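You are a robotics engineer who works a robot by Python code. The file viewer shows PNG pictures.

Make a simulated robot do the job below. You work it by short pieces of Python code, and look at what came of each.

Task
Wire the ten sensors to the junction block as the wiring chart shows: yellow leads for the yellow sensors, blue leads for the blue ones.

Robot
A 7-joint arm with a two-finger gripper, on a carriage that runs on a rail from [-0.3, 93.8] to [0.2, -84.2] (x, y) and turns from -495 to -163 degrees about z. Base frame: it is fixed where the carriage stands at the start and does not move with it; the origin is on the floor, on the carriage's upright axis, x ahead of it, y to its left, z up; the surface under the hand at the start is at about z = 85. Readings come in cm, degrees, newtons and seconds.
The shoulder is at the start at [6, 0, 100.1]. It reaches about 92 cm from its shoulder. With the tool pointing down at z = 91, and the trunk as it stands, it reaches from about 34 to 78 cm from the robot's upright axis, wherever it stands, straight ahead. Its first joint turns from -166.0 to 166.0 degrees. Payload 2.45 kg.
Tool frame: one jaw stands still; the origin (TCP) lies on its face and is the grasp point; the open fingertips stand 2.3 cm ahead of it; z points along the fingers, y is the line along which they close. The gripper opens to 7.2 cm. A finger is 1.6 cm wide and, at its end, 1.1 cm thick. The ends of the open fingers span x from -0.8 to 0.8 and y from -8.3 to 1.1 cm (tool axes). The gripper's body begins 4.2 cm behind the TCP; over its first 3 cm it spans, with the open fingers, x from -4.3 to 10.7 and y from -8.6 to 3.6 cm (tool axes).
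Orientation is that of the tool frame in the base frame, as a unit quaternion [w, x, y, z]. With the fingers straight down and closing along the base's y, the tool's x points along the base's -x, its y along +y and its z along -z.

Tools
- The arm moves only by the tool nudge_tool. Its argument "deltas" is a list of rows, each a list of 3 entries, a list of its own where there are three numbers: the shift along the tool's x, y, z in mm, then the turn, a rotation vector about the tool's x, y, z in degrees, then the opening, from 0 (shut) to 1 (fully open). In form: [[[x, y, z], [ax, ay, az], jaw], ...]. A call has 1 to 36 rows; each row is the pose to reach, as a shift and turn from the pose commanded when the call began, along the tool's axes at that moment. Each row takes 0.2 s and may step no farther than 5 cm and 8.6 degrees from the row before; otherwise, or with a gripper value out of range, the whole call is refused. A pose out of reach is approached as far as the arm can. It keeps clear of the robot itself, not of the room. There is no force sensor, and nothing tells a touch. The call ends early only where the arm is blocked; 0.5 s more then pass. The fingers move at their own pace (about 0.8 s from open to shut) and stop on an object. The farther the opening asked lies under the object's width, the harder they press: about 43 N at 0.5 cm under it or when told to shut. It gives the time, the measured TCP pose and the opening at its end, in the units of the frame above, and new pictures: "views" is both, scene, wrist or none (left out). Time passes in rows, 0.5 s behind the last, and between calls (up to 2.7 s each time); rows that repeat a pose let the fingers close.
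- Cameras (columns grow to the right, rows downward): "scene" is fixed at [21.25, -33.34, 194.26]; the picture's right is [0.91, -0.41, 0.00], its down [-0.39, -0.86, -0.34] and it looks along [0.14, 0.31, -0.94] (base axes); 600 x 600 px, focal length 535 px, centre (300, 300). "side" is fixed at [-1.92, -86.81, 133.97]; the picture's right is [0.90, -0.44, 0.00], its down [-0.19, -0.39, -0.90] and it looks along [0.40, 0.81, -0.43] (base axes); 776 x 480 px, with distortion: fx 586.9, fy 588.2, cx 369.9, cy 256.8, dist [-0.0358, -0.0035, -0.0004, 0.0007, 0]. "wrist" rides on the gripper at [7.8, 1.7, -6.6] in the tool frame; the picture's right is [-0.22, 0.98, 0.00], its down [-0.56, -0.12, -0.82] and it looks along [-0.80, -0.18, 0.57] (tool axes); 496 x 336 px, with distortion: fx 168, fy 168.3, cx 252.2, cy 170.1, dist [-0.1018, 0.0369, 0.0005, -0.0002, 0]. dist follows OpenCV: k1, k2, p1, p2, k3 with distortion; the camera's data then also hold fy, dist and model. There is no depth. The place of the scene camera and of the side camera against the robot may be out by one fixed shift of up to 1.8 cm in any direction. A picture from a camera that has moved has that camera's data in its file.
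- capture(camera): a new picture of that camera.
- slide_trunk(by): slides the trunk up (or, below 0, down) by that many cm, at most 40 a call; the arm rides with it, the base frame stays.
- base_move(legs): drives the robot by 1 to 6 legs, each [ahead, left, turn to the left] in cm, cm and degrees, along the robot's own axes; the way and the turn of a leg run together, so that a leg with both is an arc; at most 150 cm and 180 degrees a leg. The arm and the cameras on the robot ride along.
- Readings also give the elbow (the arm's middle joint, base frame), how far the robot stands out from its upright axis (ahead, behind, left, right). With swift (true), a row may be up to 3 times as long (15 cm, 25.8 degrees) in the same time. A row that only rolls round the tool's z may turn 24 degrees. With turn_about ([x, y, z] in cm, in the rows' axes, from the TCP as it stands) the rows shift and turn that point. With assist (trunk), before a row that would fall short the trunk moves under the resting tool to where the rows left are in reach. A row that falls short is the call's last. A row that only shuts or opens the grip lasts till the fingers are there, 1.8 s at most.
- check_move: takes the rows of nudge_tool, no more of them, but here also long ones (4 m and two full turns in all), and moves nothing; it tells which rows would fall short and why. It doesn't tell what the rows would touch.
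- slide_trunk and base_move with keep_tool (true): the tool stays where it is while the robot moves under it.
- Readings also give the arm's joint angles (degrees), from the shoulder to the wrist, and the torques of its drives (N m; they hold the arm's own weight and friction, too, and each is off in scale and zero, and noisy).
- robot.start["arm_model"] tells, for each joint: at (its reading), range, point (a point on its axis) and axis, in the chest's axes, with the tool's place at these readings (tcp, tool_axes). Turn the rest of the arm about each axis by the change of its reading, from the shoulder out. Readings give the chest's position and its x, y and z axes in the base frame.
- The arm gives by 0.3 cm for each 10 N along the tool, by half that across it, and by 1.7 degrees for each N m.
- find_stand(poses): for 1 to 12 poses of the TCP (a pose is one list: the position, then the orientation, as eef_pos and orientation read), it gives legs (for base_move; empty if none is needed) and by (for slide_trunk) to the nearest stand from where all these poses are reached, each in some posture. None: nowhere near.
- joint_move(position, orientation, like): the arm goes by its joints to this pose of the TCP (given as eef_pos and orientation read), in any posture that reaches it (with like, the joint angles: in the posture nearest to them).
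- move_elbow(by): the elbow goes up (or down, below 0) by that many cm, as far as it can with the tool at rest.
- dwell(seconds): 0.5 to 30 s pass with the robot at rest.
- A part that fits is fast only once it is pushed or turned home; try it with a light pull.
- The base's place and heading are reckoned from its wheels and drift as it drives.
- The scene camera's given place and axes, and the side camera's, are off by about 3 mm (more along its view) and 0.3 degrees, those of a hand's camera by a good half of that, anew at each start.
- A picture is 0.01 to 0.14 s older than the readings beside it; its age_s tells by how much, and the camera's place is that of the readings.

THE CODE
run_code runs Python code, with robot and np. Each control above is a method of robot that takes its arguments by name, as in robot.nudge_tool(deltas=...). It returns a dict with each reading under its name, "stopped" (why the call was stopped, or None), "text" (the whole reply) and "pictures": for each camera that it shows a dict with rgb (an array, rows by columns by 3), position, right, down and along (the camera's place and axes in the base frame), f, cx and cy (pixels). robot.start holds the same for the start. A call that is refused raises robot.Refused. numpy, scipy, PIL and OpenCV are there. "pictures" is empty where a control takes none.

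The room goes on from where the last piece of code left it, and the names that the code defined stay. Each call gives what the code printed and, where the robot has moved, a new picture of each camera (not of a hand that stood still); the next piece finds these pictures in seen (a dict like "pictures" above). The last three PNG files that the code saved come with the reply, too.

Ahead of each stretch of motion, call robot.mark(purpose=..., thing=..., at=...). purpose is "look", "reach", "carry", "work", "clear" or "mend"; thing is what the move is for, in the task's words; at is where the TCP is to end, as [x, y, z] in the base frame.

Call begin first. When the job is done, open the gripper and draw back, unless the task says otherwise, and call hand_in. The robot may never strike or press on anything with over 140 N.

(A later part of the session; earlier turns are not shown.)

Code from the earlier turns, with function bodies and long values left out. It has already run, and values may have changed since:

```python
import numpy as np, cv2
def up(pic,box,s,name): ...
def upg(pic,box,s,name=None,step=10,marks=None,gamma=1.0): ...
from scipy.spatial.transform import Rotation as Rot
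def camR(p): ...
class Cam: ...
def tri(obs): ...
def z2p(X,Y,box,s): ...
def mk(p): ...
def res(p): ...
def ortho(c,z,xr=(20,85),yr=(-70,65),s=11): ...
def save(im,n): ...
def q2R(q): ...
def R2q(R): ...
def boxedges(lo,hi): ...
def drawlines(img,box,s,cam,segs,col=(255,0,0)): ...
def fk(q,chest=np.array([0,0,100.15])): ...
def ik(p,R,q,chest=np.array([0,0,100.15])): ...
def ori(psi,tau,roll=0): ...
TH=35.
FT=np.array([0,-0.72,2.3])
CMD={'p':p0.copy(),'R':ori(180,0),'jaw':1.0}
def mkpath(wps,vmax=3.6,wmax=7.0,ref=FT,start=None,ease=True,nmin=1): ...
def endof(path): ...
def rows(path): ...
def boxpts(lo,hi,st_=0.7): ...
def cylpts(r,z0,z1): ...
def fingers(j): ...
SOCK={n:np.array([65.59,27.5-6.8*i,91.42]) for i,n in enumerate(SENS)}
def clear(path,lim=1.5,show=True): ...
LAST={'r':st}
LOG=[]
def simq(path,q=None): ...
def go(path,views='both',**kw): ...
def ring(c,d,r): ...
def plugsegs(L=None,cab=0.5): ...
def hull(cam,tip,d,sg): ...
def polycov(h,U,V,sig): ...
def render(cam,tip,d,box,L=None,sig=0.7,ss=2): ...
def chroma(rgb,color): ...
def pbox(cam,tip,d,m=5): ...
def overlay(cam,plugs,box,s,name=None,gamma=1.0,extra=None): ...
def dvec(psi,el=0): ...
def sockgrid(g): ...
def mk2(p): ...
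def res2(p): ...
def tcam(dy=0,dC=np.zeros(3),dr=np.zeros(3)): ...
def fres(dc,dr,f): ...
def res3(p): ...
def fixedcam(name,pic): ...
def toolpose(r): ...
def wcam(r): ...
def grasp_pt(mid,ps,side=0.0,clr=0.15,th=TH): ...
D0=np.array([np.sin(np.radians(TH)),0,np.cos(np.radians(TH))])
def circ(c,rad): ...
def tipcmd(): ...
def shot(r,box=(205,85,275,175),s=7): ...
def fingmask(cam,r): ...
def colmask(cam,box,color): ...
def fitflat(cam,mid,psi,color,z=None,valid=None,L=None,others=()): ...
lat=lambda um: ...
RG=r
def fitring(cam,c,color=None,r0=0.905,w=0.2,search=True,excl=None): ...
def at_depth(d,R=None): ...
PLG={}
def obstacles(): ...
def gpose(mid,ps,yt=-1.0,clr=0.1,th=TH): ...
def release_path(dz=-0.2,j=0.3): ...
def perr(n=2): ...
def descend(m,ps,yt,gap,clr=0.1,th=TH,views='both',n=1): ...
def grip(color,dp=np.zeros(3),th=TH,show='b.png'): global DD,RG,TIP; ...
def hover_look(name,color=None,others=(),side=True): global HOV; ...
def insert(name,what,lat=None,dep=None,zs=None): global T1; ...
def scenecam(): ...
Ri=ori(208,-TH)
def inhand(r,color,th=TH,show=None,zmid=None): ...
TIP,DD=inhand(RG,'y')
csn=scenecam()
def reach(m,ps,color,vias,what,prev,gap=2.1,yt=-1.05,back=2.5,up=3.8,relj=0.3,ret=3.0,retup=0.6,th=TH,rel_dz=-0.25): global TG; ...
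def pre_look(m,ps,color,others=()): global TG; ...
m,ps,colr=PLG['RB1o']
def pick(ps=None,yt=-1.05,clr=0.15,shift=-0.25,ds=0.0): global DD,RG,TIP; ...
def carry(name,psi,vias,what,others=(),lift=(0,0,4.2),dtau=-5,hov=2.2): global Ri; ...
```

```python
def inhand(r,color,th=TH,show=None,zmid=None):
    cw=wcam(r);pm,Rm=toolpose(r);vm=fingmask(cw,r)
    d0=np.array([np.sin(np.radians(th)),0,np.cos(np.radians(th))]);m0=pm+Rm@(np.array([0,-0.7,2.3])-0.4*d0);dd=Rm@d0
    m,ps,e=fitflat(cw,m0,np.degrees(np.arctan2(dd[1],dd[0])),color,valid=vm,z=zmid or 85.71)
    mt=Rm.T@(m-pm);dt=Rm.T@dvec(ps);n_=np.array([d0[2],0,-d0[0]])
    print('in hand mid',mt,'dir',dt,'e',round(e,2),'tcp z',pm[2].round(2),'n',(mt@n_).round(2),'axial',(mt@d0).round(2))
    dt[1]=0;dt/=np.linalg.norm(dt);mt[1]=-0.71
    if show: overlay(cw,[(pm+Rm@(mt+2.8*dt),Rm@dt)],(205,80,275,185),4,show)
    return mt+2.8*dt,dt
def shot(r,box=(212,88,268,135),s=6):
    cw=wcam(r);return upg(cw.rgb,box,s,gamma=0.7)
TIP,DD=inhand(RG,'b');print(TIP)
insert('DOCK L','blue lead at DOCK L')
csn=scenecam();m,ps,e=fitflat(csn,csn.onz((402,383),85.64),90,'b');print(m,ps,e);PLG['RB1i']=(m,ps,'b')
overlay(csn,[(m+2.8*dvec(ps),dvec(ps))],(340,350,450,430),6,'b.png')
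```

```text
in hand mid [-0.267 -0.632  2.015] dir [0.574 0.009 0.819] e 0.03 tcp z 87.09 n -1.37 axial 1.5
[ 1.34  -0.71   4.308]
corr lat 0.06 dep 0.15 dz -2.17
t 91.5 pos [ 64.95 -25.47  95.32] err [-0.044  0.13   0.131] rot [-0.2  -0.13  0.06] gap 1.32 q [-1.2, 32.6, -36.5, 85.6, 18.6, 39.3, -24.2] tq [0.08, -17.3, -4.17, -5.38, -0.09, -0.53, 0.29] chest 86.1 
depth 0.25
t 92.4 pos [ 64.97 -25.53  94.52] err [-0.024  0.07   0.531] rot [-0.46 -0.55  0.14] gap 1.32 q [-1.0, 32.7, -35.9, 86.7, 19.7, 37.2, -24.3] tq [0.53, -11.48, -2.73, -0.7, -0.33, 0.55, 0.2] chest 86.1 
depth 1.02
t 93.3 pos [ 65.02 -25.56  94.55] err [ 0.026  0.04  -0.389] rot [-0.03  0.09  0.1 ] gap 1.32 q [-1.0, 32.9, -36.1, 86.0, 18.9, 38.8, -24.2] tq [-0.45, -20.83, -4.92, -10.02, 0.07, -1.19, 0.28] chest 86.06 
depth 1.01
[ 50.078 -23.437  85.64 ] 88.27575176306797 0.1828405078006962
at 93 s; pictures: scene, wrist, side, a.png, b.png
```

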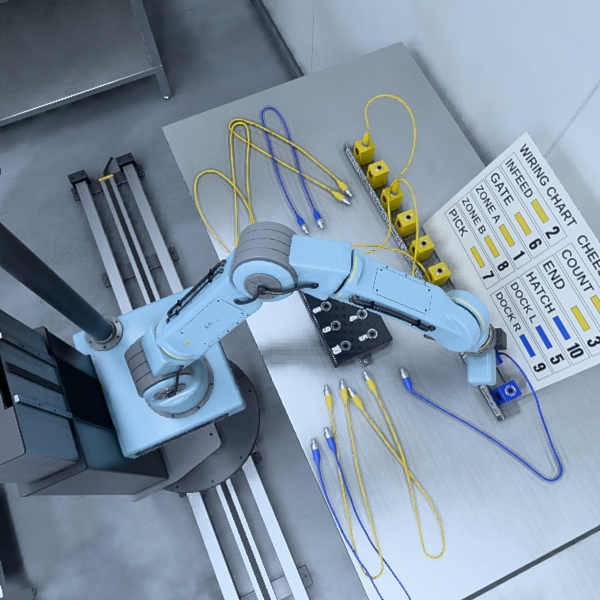

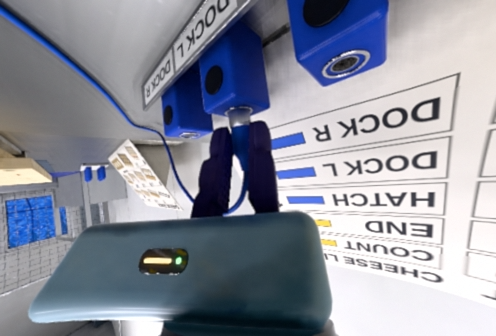

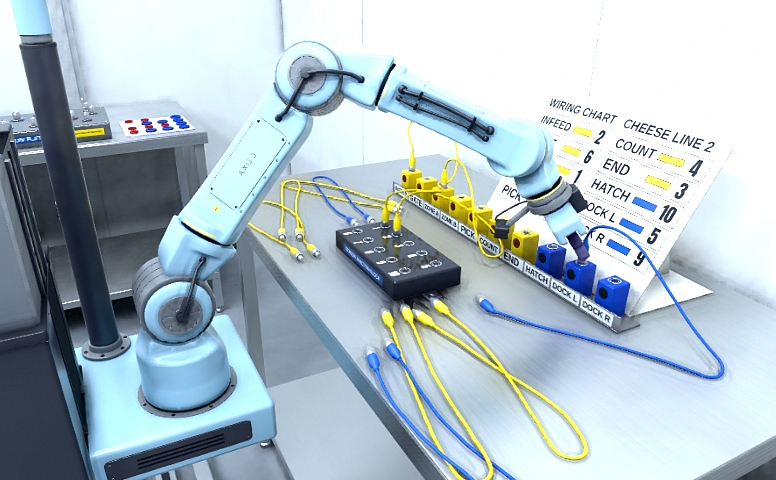

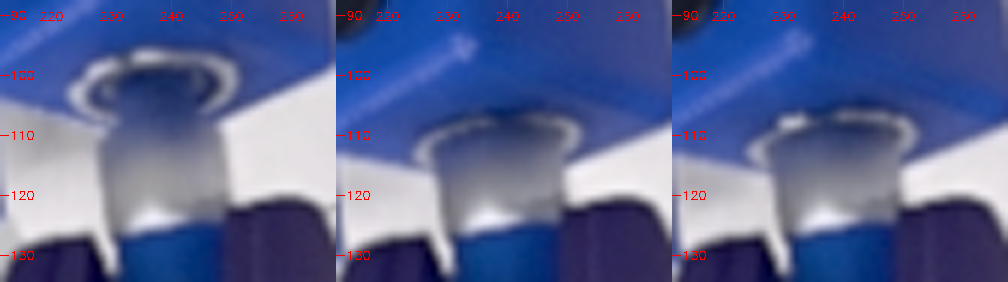

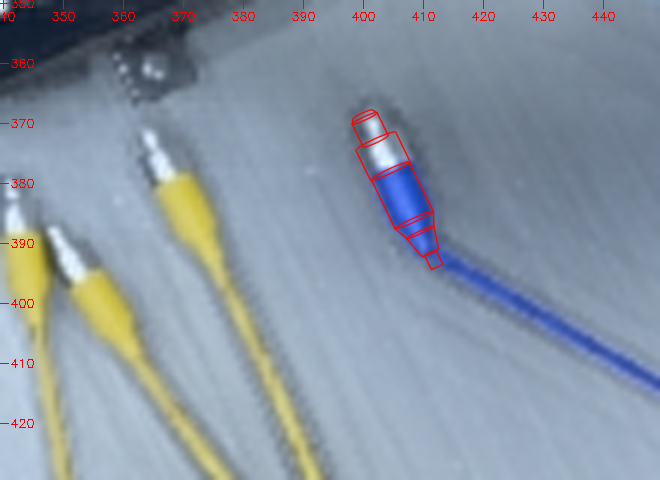

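```python
m,ps,colr=PLG['RB1i']
reach(m,90,colr,[((57,-24.5,97),ori(127,0)),((51,-26,93.5),ori(98,38))],'blue lead, second plug','blue lead, plug in DOCK L',gap=2.15)
```

```text
rows 18 near: {}
every row is in reach [ 28.  47. -29.  72. -11. 151. -31.]
t 94.2 pos [ 65.08 -25.3   94.61] err [-0.089 -0.003 -0.079] rot [ 0.04  0.18 -0.01] gap 2.12 q [-1.3, 33.1, -36.2, 85.9, 18.8, 38.8, -23.8] tq [0.05, -19.27, -4.64, -7.26, -0.05, -0.96, 0.35] chest 86.09 
t 98.6 pos [ 51.16 -27.46  90.6 ] err [ 0.032 -0.039 -0.175] rot [0.02 0.07 0.04] gap 2.12 q [28.8, 47.1, -27.0, 72.3, -10.5, 148.5, -28.2] tq [-0.12, -22.65, -4.4, -5.77, 0.36, 0.37, 0.46] chest 86.09 
plug [ 50.127 -23.468  85.7  ] 86.8 e 0.06 moved [ 0.049 -0.031]
at 99 s; pictures: scene, wrist, side, a.png
```

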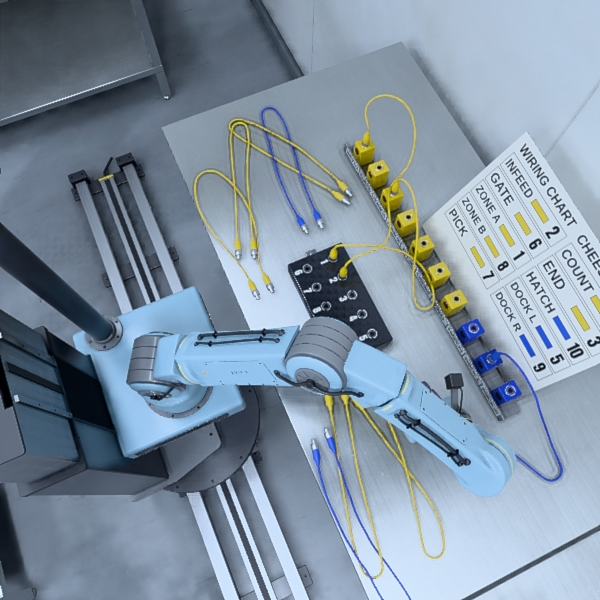

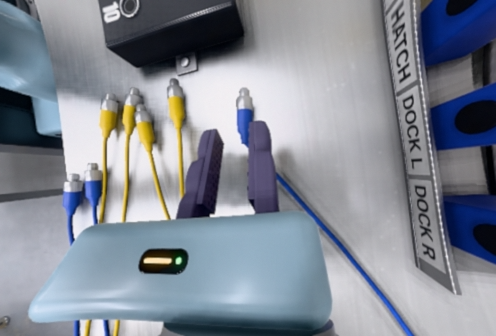

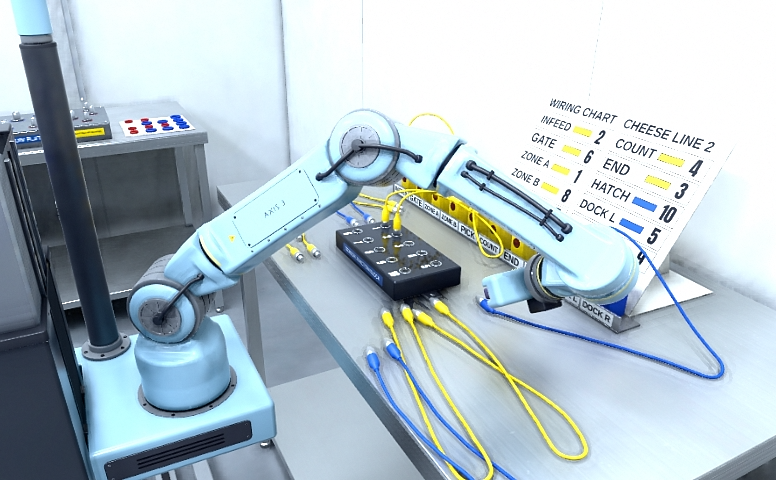

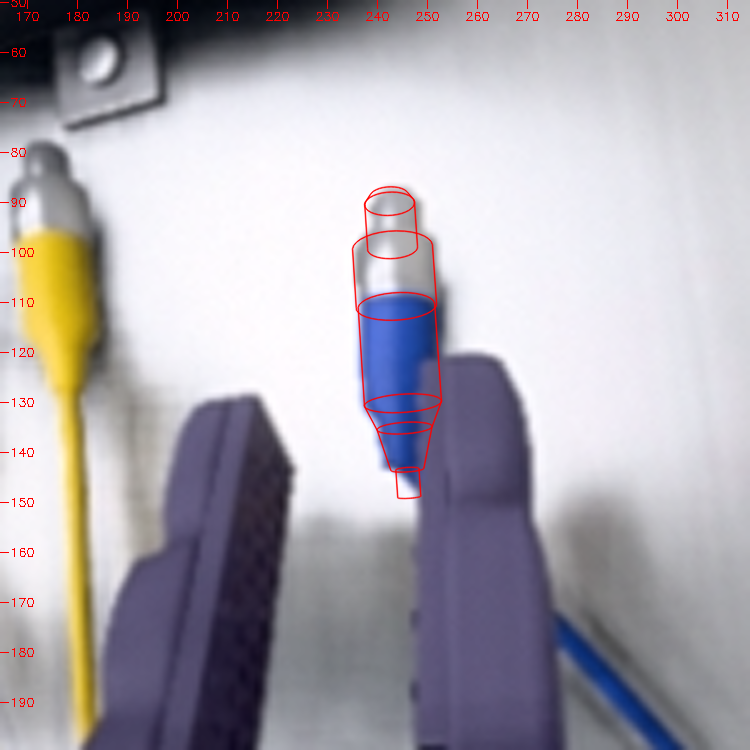

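```python
pick()
carry('5',148,[((51,-18,92),ori(104,22)),((50,-14,93),ori(130,-15)),((48.2,-12.6,92.5),ori(146,-32))],'blue lead, plug to port 5',others=('4','10'))
```

```text
rows 4 near: {('fing', 'table'): (0.26, 3)}
t 100.5 pos [ 50.89 -24.99  87.07] err [ 0.023  0.012 -0.064] rot [0.2  0.08 0.06] gap 1.33 q [22.1, 48.0, -34.9, 81.9, 1.5, 139.6, -26.6] tq [0.06, -22.18, -4.35, -5.54, 0.26, 0.4, 0.47] chest 86.08 
in hand mid [-0.22  -0.753  1.979] dir [ 0.571 -0.054  0.819] e 0.06 tcp z 87.02 n -1.32 axial 1.5
TIP [ 1.382 -0.71   4.276]
rows 19 near: {('fing', 'table'): (1.12, 0)}
every row is in reach [-72.   9. -89. 126.  -8.  23.  14.]
t 104.8 pos [ 46.99 -10.92  95.1 ] err [ 0.084  0.099 -0.158] rot [0.07 0.14 0.25] gap 1.33 q [-70.6, 6.9, -85.4, 126.5, -17.1, 23.1, 22.7] tq [0.36, -2.21, -2.72, -7.35, -0.3, -0.77, 0.25] chest 86.1 
  5 [ 47.769 -12.343  88.7  ] d [ 0.109 -0.053] r 0.906 e 19.4
  4 [47.758 -7.718 88.7  ] d [ 0.098 -0.028] r 0.906 e 21.0
  10 [ 41.722 -12.347  88.7  ] d [ 0.062 -0.057] r 0.902 e 30.1
tip [ 47.727 -12.23   90.841] socket-tip [ 0.043 -0.113 -2.141] lat -0.075 depth 0.096
at 105 s; pictures: scene, wrist, side, b.png, a.png
```

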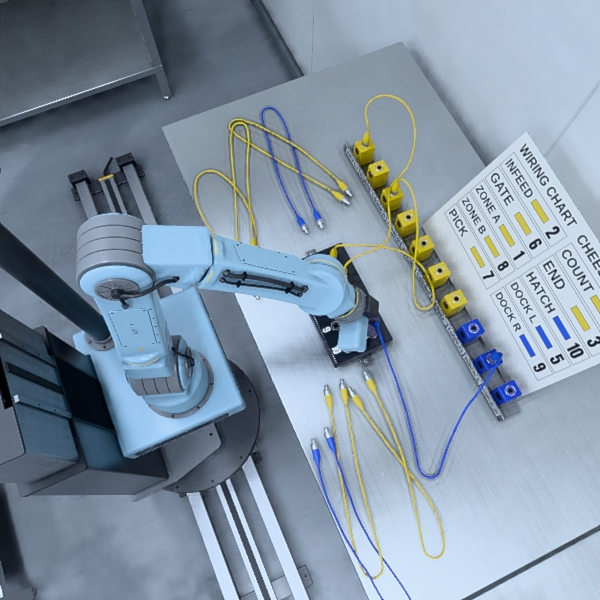

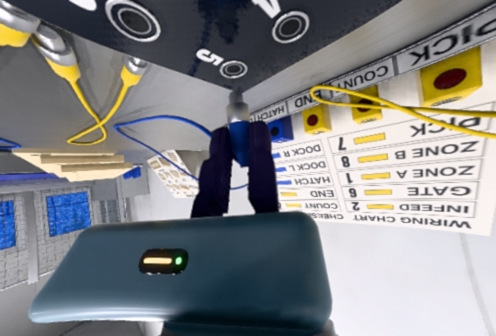

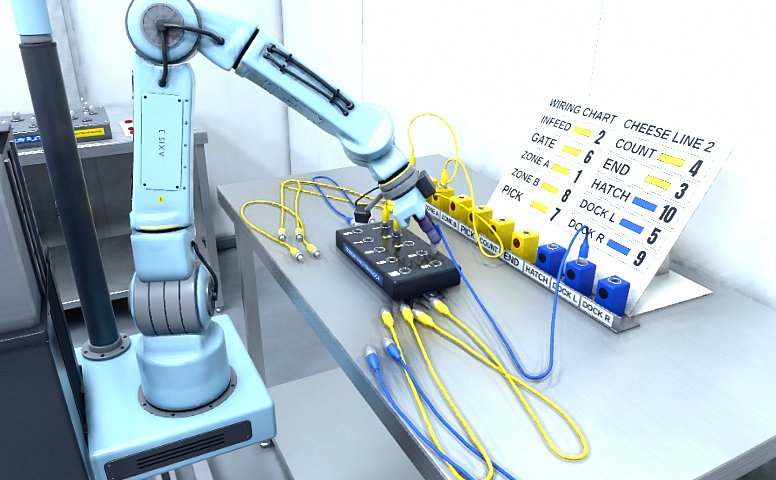

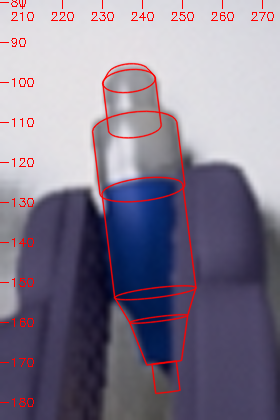

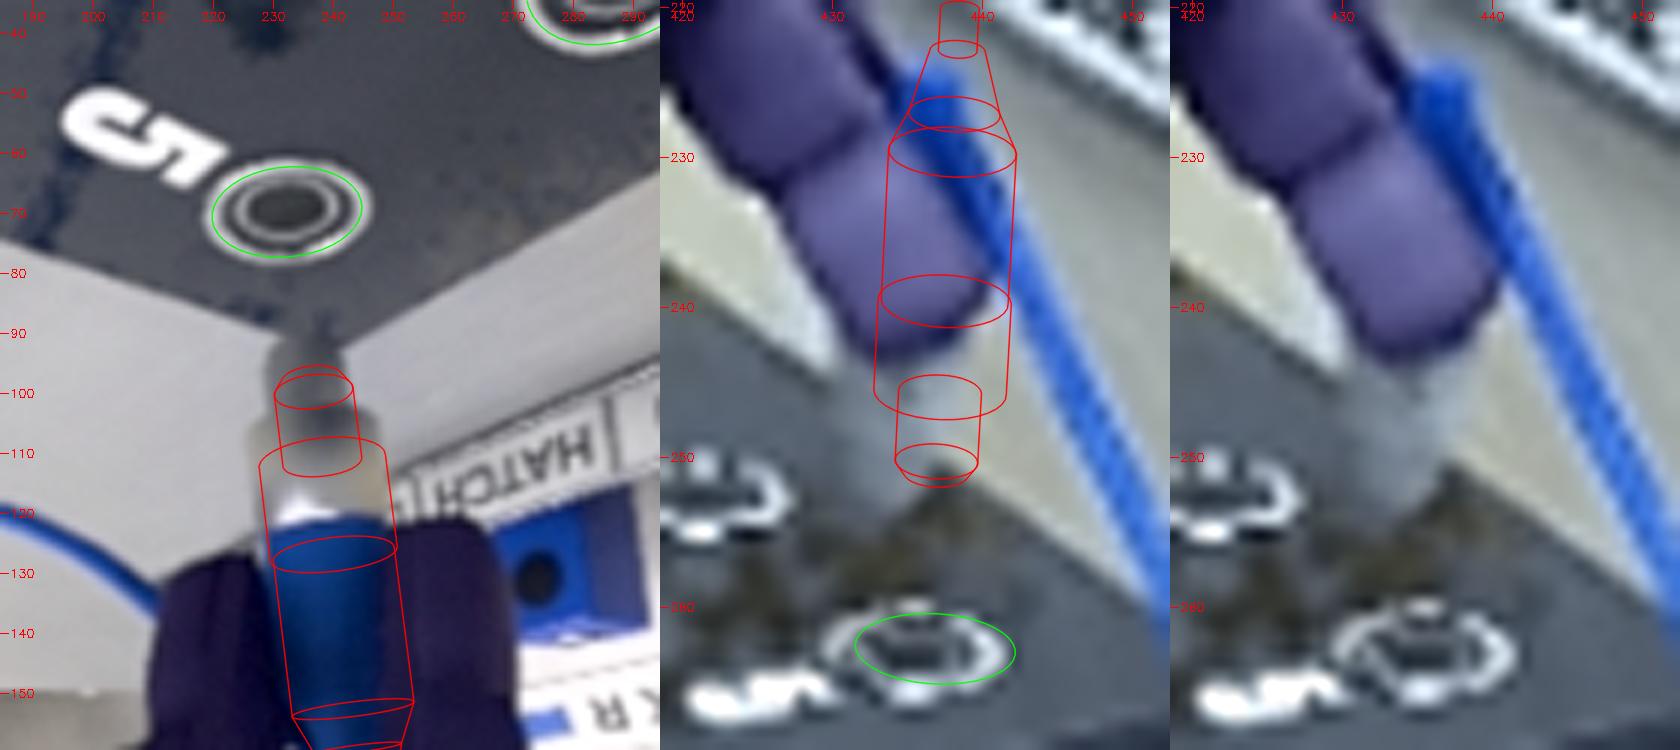

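```python
r=LAST['r'];cw=wcam(r);pm,Rm=toolpose(r);cs_=fixedcam('side',seen['side']);csn=fixedcam('scene',seen['scene'])
def tryhand(tip,tilt):
    d=np.array([np.sin(np.radians(TH+tilt)),0,np.cos(np.radians(TH+tilt))]);pl=[(pm+Rm@tip,Rm@d)]
    c2=Cam(cs_.p,R=cs_.R,C=cs_.C);off=HOV_off
    c2.cx+=off[0];c2.cy+=off[1]
    u=c2.proj(pl[0][0]).astype(int);bx=(u[0]-14,u[1]-34,u[0]+16,u[1]+18)
    return np.hstack([overlay(cw,pl,(212,80,264,184),7,gamma=0.7)[:728],overlay(c2,pl,bx,14,extra=[circ(HOV[HOV['name']],0.9)],gamma=0.8)])
HOV_off=(-1.25,0.2)
n0=np.array([D0[2],0,-D0[0]])
u=cs_.proj(pm+Rm@TIP).astype(int)
save(np.hstack([tryhand(TIP+0.27*D0+0.3*n0+np.array([0,-0.03,0]),2),upg(cw.rgb,(212,80,264,184),7,gamma=0.6),upg(cs_.rgb,(u[0]-16,u[1]-33,u[0]+14,u[1]+19),14,gamma=0.8)]),'a.png')
u=csn.proj(pm+Rm@TIP).astype(int);upg(csn.rgb,(u[0]-30,u[1]-35,u[0]+30,u[1]+30),10,'b.png')
```

```text
at 105 s; pictures: a.png, b.png
```

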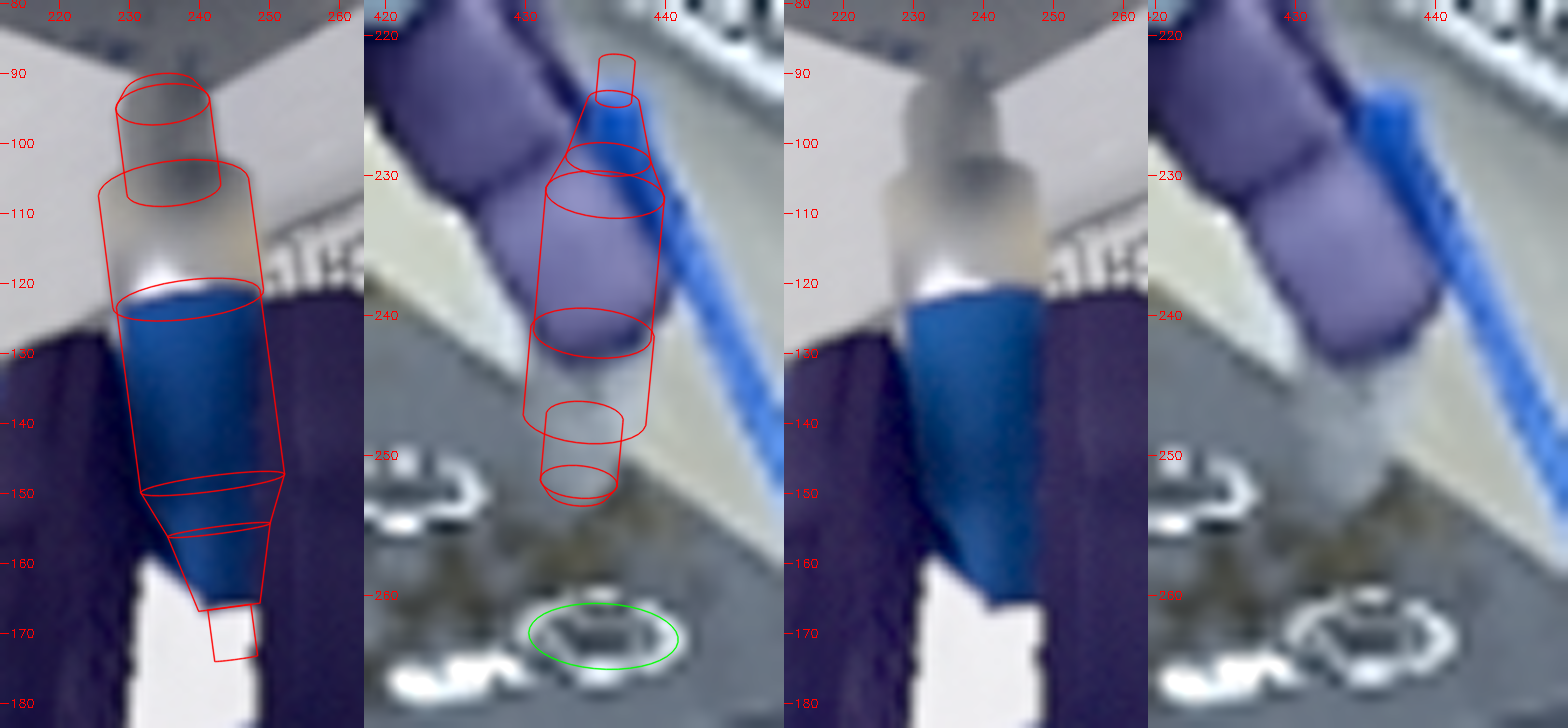

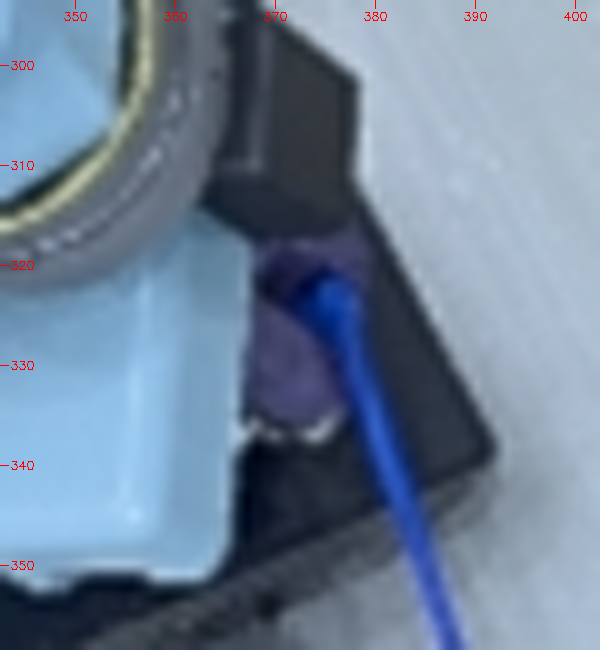

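```python
TIP=TIP+0.22*D0+0.28*n0
insert('5','blue lead at port 5')
csn=scenecam()
for n in ('RY2a','RY2b','RY3a','RY3b'):
    m,ps,colr=PLG[n];m,ps,e=fitflat(csn,m,ps,colr);print(n,m,round(ps,1),round(e,2))
```

```text
corr lat -0.08 dep 0.38 dz -1.92
t 106.1 pos [ 47.14 -11.16  92.81] err [-0.046  0.121  0.023] rot [ 0.   -0.1   0.24] gap 1.33 q [-56.5, 9.4, -72.7, 128.6, -10.3, 17.2, 19.5] tq [-0.21, -3.87, -2.46, -3.76, -0.22, 0.03, 0.33] chest 86.12 
depth 0.39
t 107.1 pos [ 47.14 -11.21  92.34] err [-0.046  0.071  0.753] rot [-0.41 -0.36  0.14] gap 1.33 q [-54.0, 10.2, -70.4, 129.3, -8.8, 15.4, 19.1] tq [1.14, -1.12, -1.86, 2.66, 0.18, 0.75, 0.32] chest 86.1 
depth 0.87
t 107.9 pos [ 47.18 -11.24  92.37] err [-0.006  0.041 -0.167] rot [0.11 0.13 0.15] gap 1.33 q [-54.6, 9.7, -70.8, 129.0, -9.3, 16.7, 19.0] tq [-0.55, -6.96, -2.76, -9.6, -0.27, -1.16, 0.26] chest 86.12 
depth 0.89
RY2a [ 43.307 -20.757  85.64 ] 89.6 0.15
RY2b [ 39.226 -22.492  85.64 ] 97.6 0.3
RY3a [ 37.665 -20.317  85.64 ] 72.6 0.15
RY3b [ 34.278 -20.049  85.64 ] 74.3 0.13
at 108 s; pictures: scene, wrist, side, a.png
```

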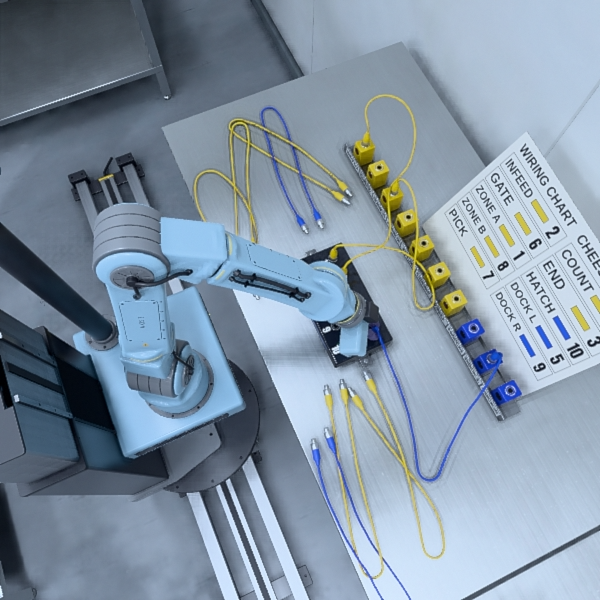

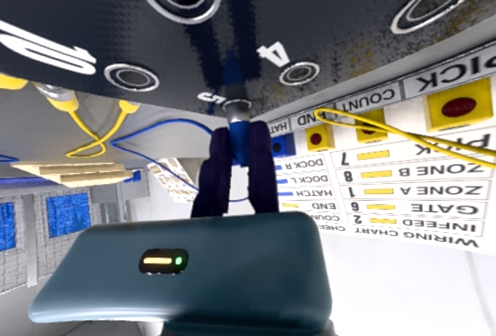

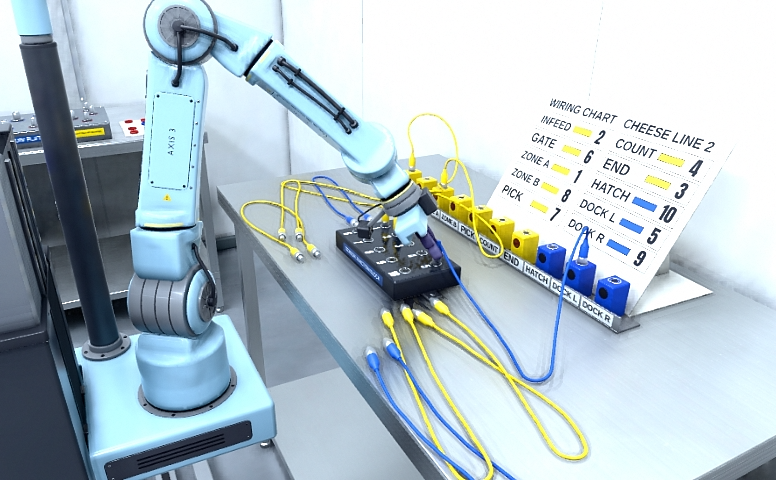

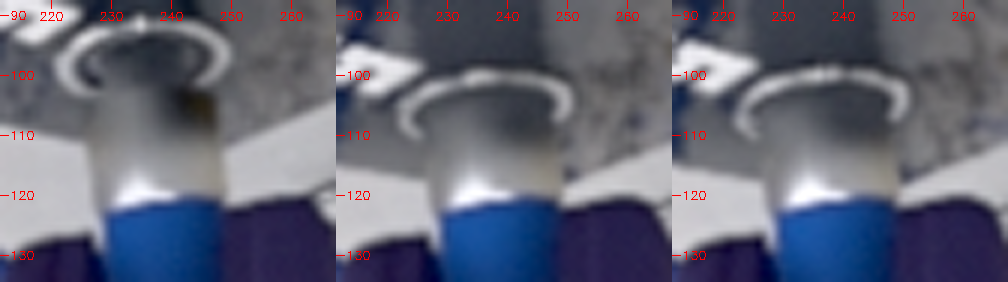

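```python
r=LAST['r'];cw=wcam(r);pm,Rm=toolpose(r);cs_=fixedcam('side',seen['side']);u=cs_.proj(pm+Rm@TIP).astype(int)
r2=[l['r'] for l in LOG if abs(l['r']['clock']-77.4)<0.2][0]
save(np.hstack([upg(wcam(r2).rgb,(212,90,264,180),8,gamma=0.6),upg(cw.rgb,(212,90,264,180),8,gamma=0.6),upg(cs_.rgb,(u[0]-22,u[1]-38,u[0]+24,u[1]+10),15,gamma=0.8)]),'a.png')
for l in LOG[-3:]: print(l['r']['clock'],toolpose(l['r'])[0],l['cmd']['p'])
```

```text
106.1 [ 47.18  -11.173  92.826] [ 47.186 -11.281  92.787]
107.1 [ 47.184 -11.168  92.336] [ 47.186 -11.281  91.587]
107.9 [ 47.103 -11.232  92.323] [ 47.186 -11.281  92.537]
at 108 s; pictures: a.png
```

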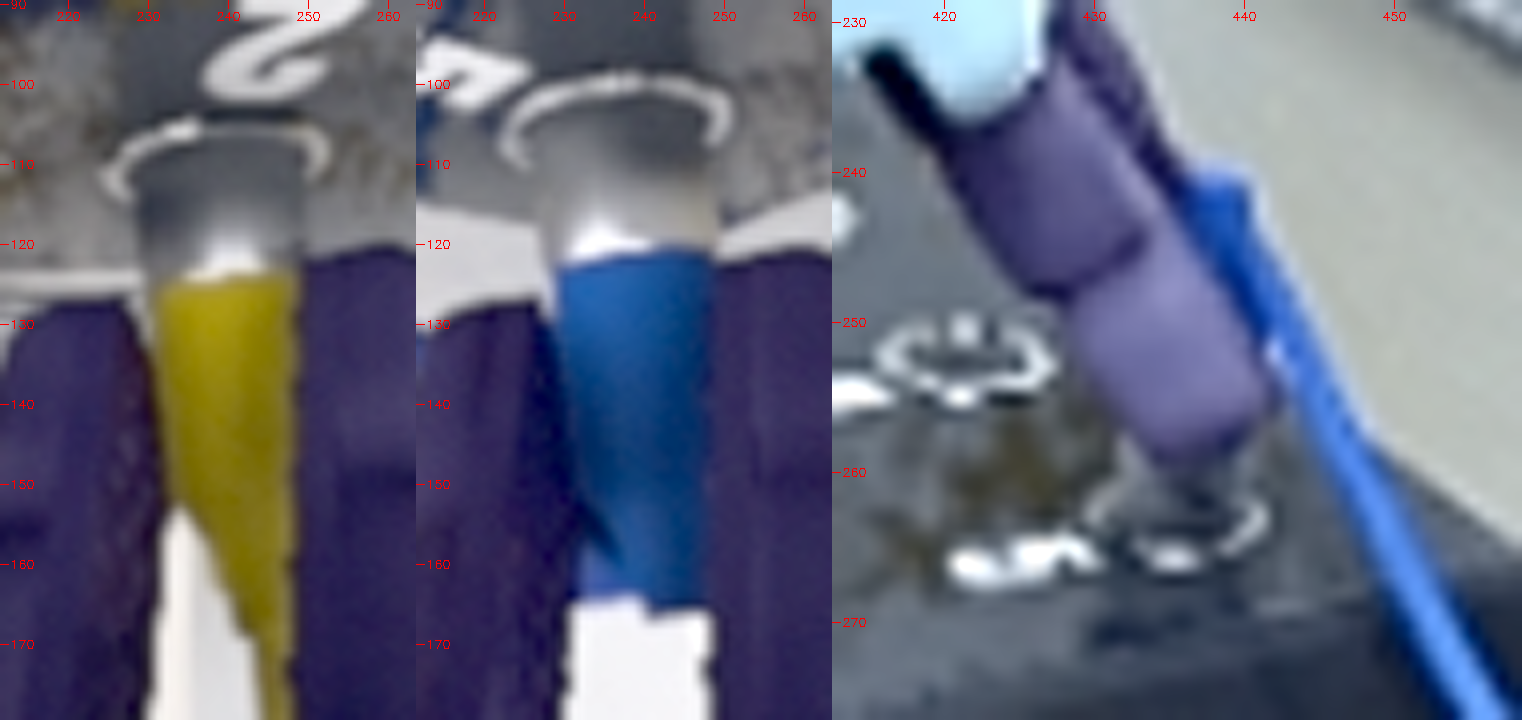

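```python
mouth=TIP-0.9*D0;Rn=ori(148,-38.5);pm_=CMD['p']+CMD['R']@mouth+np.array([0,0,-0.2])
P=lambda d,R:(pm_-np.array([0,0,d])-R@mouth,R,0)
robot.mark(purpose='mend',thing='blue lead at port 5: bring upright and push home',at=[float(v) for v in P(0.1,Rn)[0]])
r=go([P(0.1,ori(148,-37)),P(0.25,Rn),P(0.6,Rn),P(0.85,Rn)],views='wrist');im=[shot(r)];print(toolpose(r)[0]+toolpose(r)[1]@TIP)
save(np.hstack(im),'a.png')
```

```text
t 109.0 pos [ 47.06 -11.04  92.13] err [0.059 0.125 0.714] rot [-0.51 -0.37  0.01] gap 1.33 q [-60.1, 11.6, -76.6, 131.7, -9.4, 9.6, 23.5] tq [0.83, -1.71, -1.48, 2.14, 0.18, 0.86, 0.39] chest 86.19 
[ 47.808 -12.381  87.734]
at 109 s; pictures: scene, wrist, side, a.png
```

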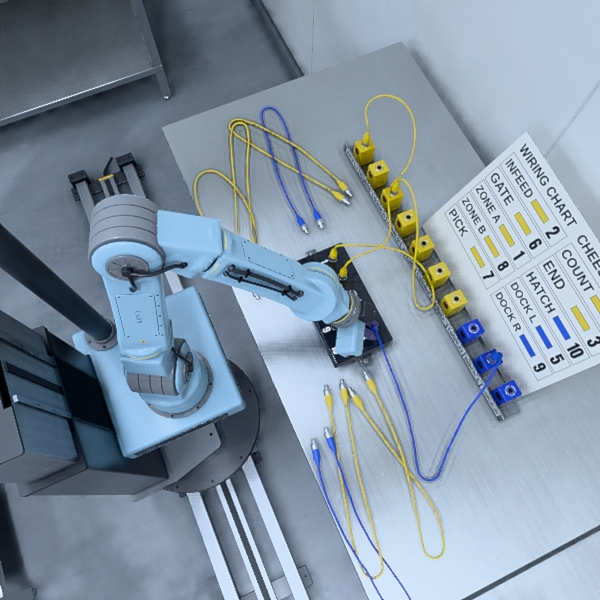

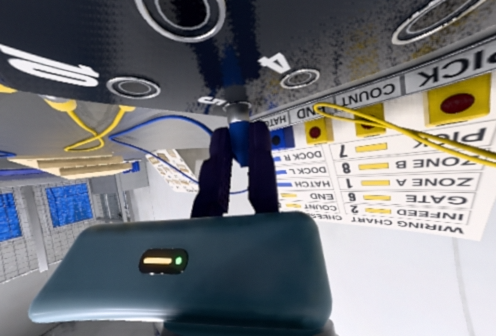

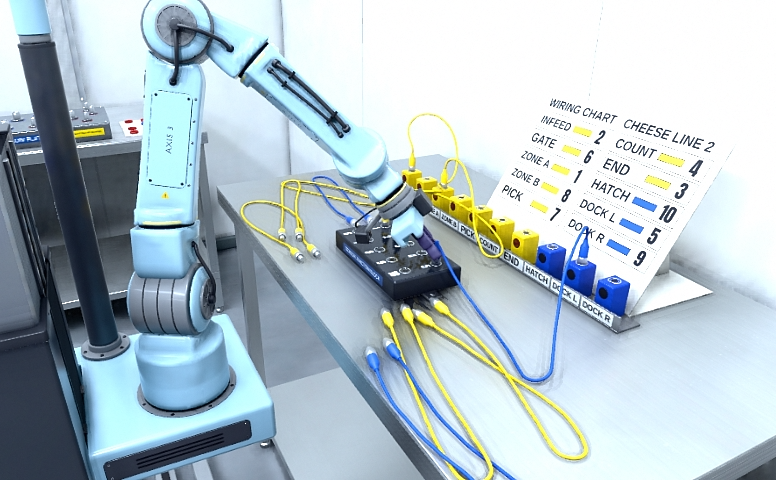

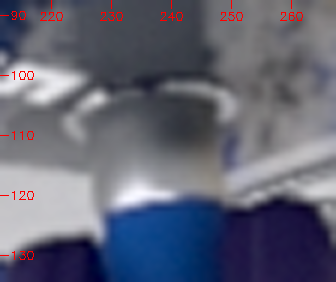

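```python
robot.mark(purpose='work',thing='blue lead, light pull at port 5',at=[float(v) for v in P(-0.15,Rn)[0]])
r=go([P(0.3,Rn),P(-0.15,Rn)],views='wrist');save(shot(r),'b.png');pm,Rm=toolpose(r);print(pm+Rm@TIP)
assert (pm+Rm@TIP)[2]<87.87
m,ps,colr=PLG['RY2a']
reach(m,ps,colr,[((43,-14,98),ori(128,-2)),((43,-22,94),ori(100,38))],'third yellow lead, first plug','blue lead, plug in port 5',gap=2.15)
```

```text
t 109.7 pos [ 47.09 -11.06  92.15] err [ 0.089  0.105 -0.266] rot [-0.09  0.04  0.24] gap 1.33 q [-61.0, 11.2, -77.4, 131.4, -9.9, 10.9, 23.3] tq [-0.28, -5.39, -3.63, -8.72, -0.06, -1.37, 0.17] chest 86.06 
[ 47.776 -12.353  87.762]
rows 18 near: {}
every row is in reach [-101.  -47. -124.   90.  -22.  104.   30.]
t 110.5 pos [ 47.24 -10.7   92.01] err [ 0.054  0.168 -0.156] rot [-0.09  0.04  0.24] gap 2.12 q [-60.2, 11.5, -76.2, 131.3, -9.4, 10.7, 23.4] tq [0.2, -5.06, -3.48, -7.1, -0.13, -0.83, 0.25] chest 86.17 
t 115.1 pos [ 44.42 -24.72  90.73] err [ 0.077  0.024 -0.045] rot [ 0.09 -0.07 -0.13] gap 2.12 q [-99.5, -49.1, -120.7, 90.8, -23.1, 102.8, 32.7] tq [0.39, 20.08, 4.96, -4.57, 0.91, 0.43, 0.47] chest 86.22 
plug [ 43.319 -20.736  85.7  ] 91.3 e 0.03 moved [0.02  0.022]
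at 115 s; pictures: scene, wrist, side, b.png, a.png
```

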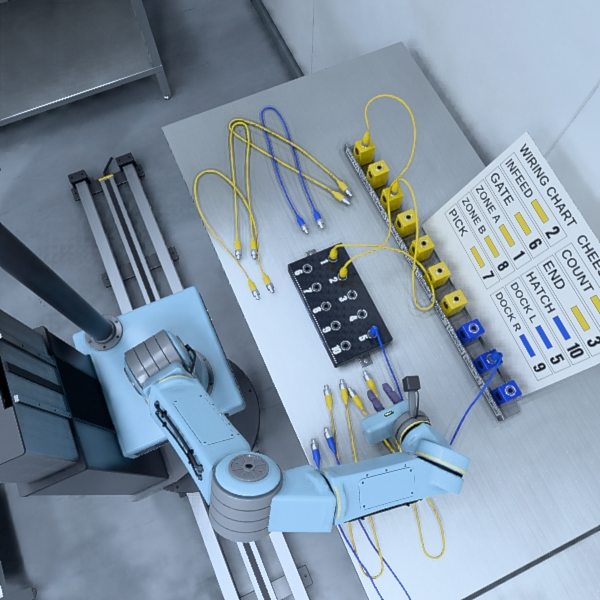

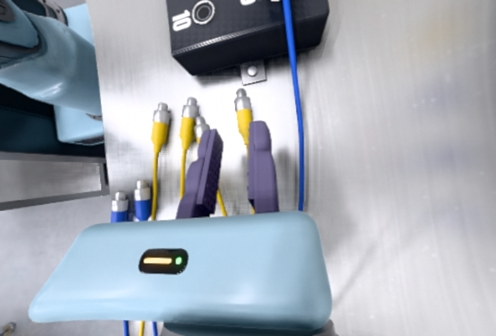

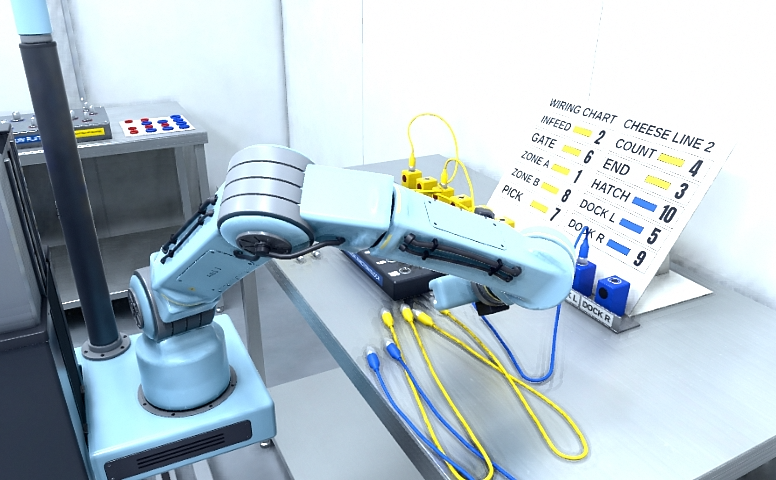

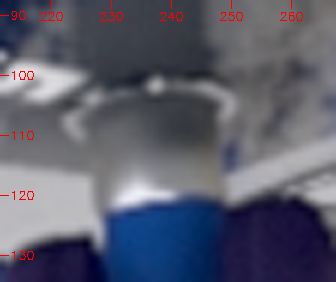

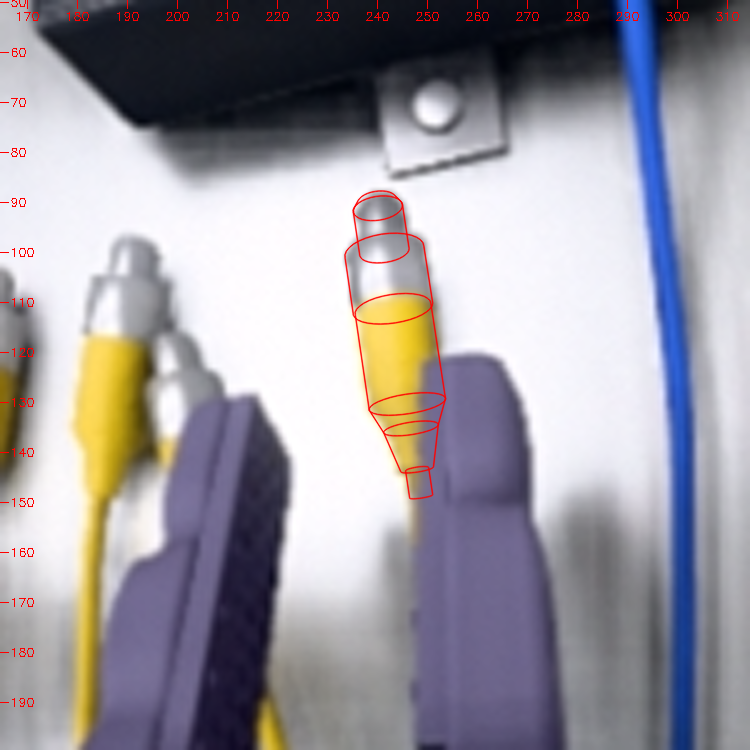

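```python
print(LAST['r']['elbow'])
m,ps1,color=TG;g,Rg=gpose(m,ps1,-1.05)
a=mkpath([(g,Rg,0)]);S=SOCK['COUNT']
b=mkpath([(g+np.array([0,2.4,4.2]),ori(ps1,50),0),((48,-19,95),ori(108,20),0),((58,-14,96.5),ori(136,-14),0),((64.3,-8,95.3),ori(152,-32),0),(S+np.array([0,0,2.2]),ori(155,-35),0),(S+np.array([0,0,-1.5]),ori(155,-35),0)],ref=TIP,start=endof(a))
print(robot.check_move(deltas=rows(a+b))['text']);Q=simq(a+b);print(Q[::4].round(0),Q[-1].round(0));print([fk(q,np.array([0,0,86.1]))[2][3].round(0) for q in Q[::6]])
```

```text
[14.51, -31.05, 111.22]
every row is in reach
[[-100.  -49. -121.   92.  -23.  101.   33.]
 [-101.  -47. -121.   95.  -22.   97.   35.]
 [-110.  -38. -120.   84.  -40.  107.   31.]
 [-121.  -34. -121.   79.  -55.  104.   28.]
 [-130.  -32. -120.   81.  -65.   90.   31.]
 [-137.  -31. -118.   90.  -76.   67.   44.]] [-140.  -35. -121.   96.  -83.   59.   55.]
[array([ 15., -31., 111.]), array([ 16., -26., 116.]), array([ 21., -19., 119.]), array([ 24., -14., 120.])]
at 115 s; pictures: scene, wrist, side
```

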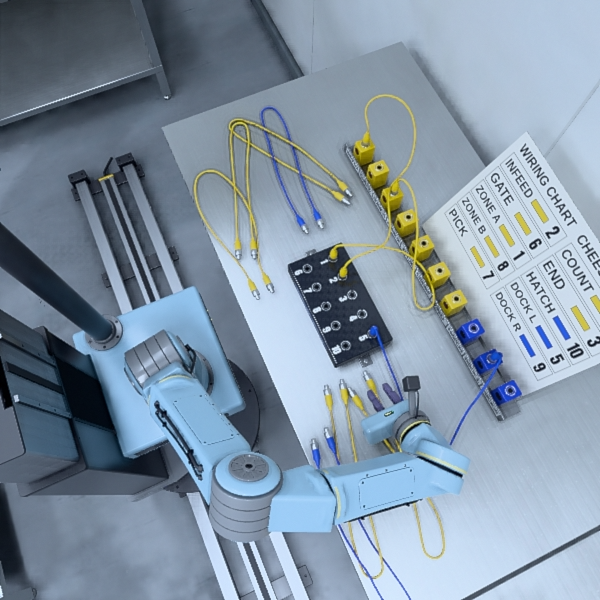

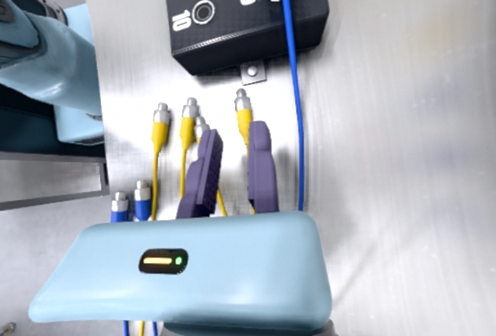

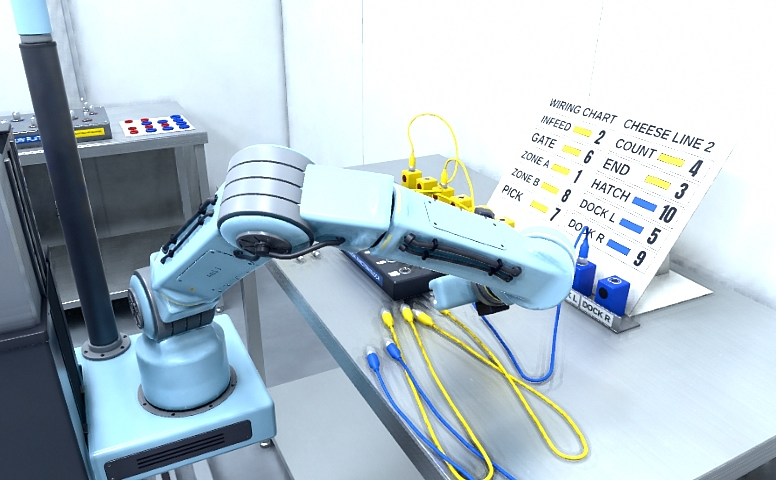

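```python
pick(ps=90.5)
carry('COUNT',175,[((48,-19.5,95),ori(112,20)),((58,-14,96.5),ori(148,-14)),((64.3,-8,95.3),ori(171,-32))],'yellow lead, plug to sensor COUNT',others=('END','PICK'),lift=(0,-0.6,4.2))
```

```text
rows 4 near: {('fing', 'table'): (0.29, 3)}
t 117.0 pos [ 44.22 -22.19  87.  ] err [ 0.122  0.141 -0.16 ] rot [ 0.27 -0.11 -0.28] gap 1.33 q [-100.1, -50.3, -121.5, 97.0, -20.0, 93.8, 35.0] tq [-0.08, 19.5, 5.06, -3.51, 0.84, 0.46, 0.5] chest 86.22 
in hand mid [-0.127 -0.68   1.985] dir [0.571 0.017 0.821] e 0.06 tcp z 86.95 n -1.24 axial 1.55
TIP [ 1.472 -0.71   4.284]
rows 22 near: {('fing', 'table'): (1.11, 0)}
every row is in reach [-129.  -36. -108.   95.  -75.   55.   29.]
t 122.0 pos [64.74 -5.67 97.71] err [ 0.089  0.123 -0.234] rot [-0.19 -0.05 -0.11] gap 1.33 q [-129.3, -36.1, -109.3, 95.0, -74.2, 54.3, 29.7] tq [0.54, 17.0, 4.26, -6.82, -0.64, -0.72, 0.28] chest 86.12 
  COUNT [65.775 -6.388 91.31 ] d [-0.105  0.102] r 0.872 e 19.2
  END [ 65.771 -13.117  91.31 ] d [-0.109  0.173] r 0.859 e 19.6
  PICK [65.624  0.494 91.31 ] d [-0.256  0.184] r 0.728 e 32.1
tip [65.868 -6.45  93.381] socket-tip [-0.093  0.063 -2.071] lat 0.06 depth -0.098
at 123 s; pictures: scene, wrist, side, b.png, a.png
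```

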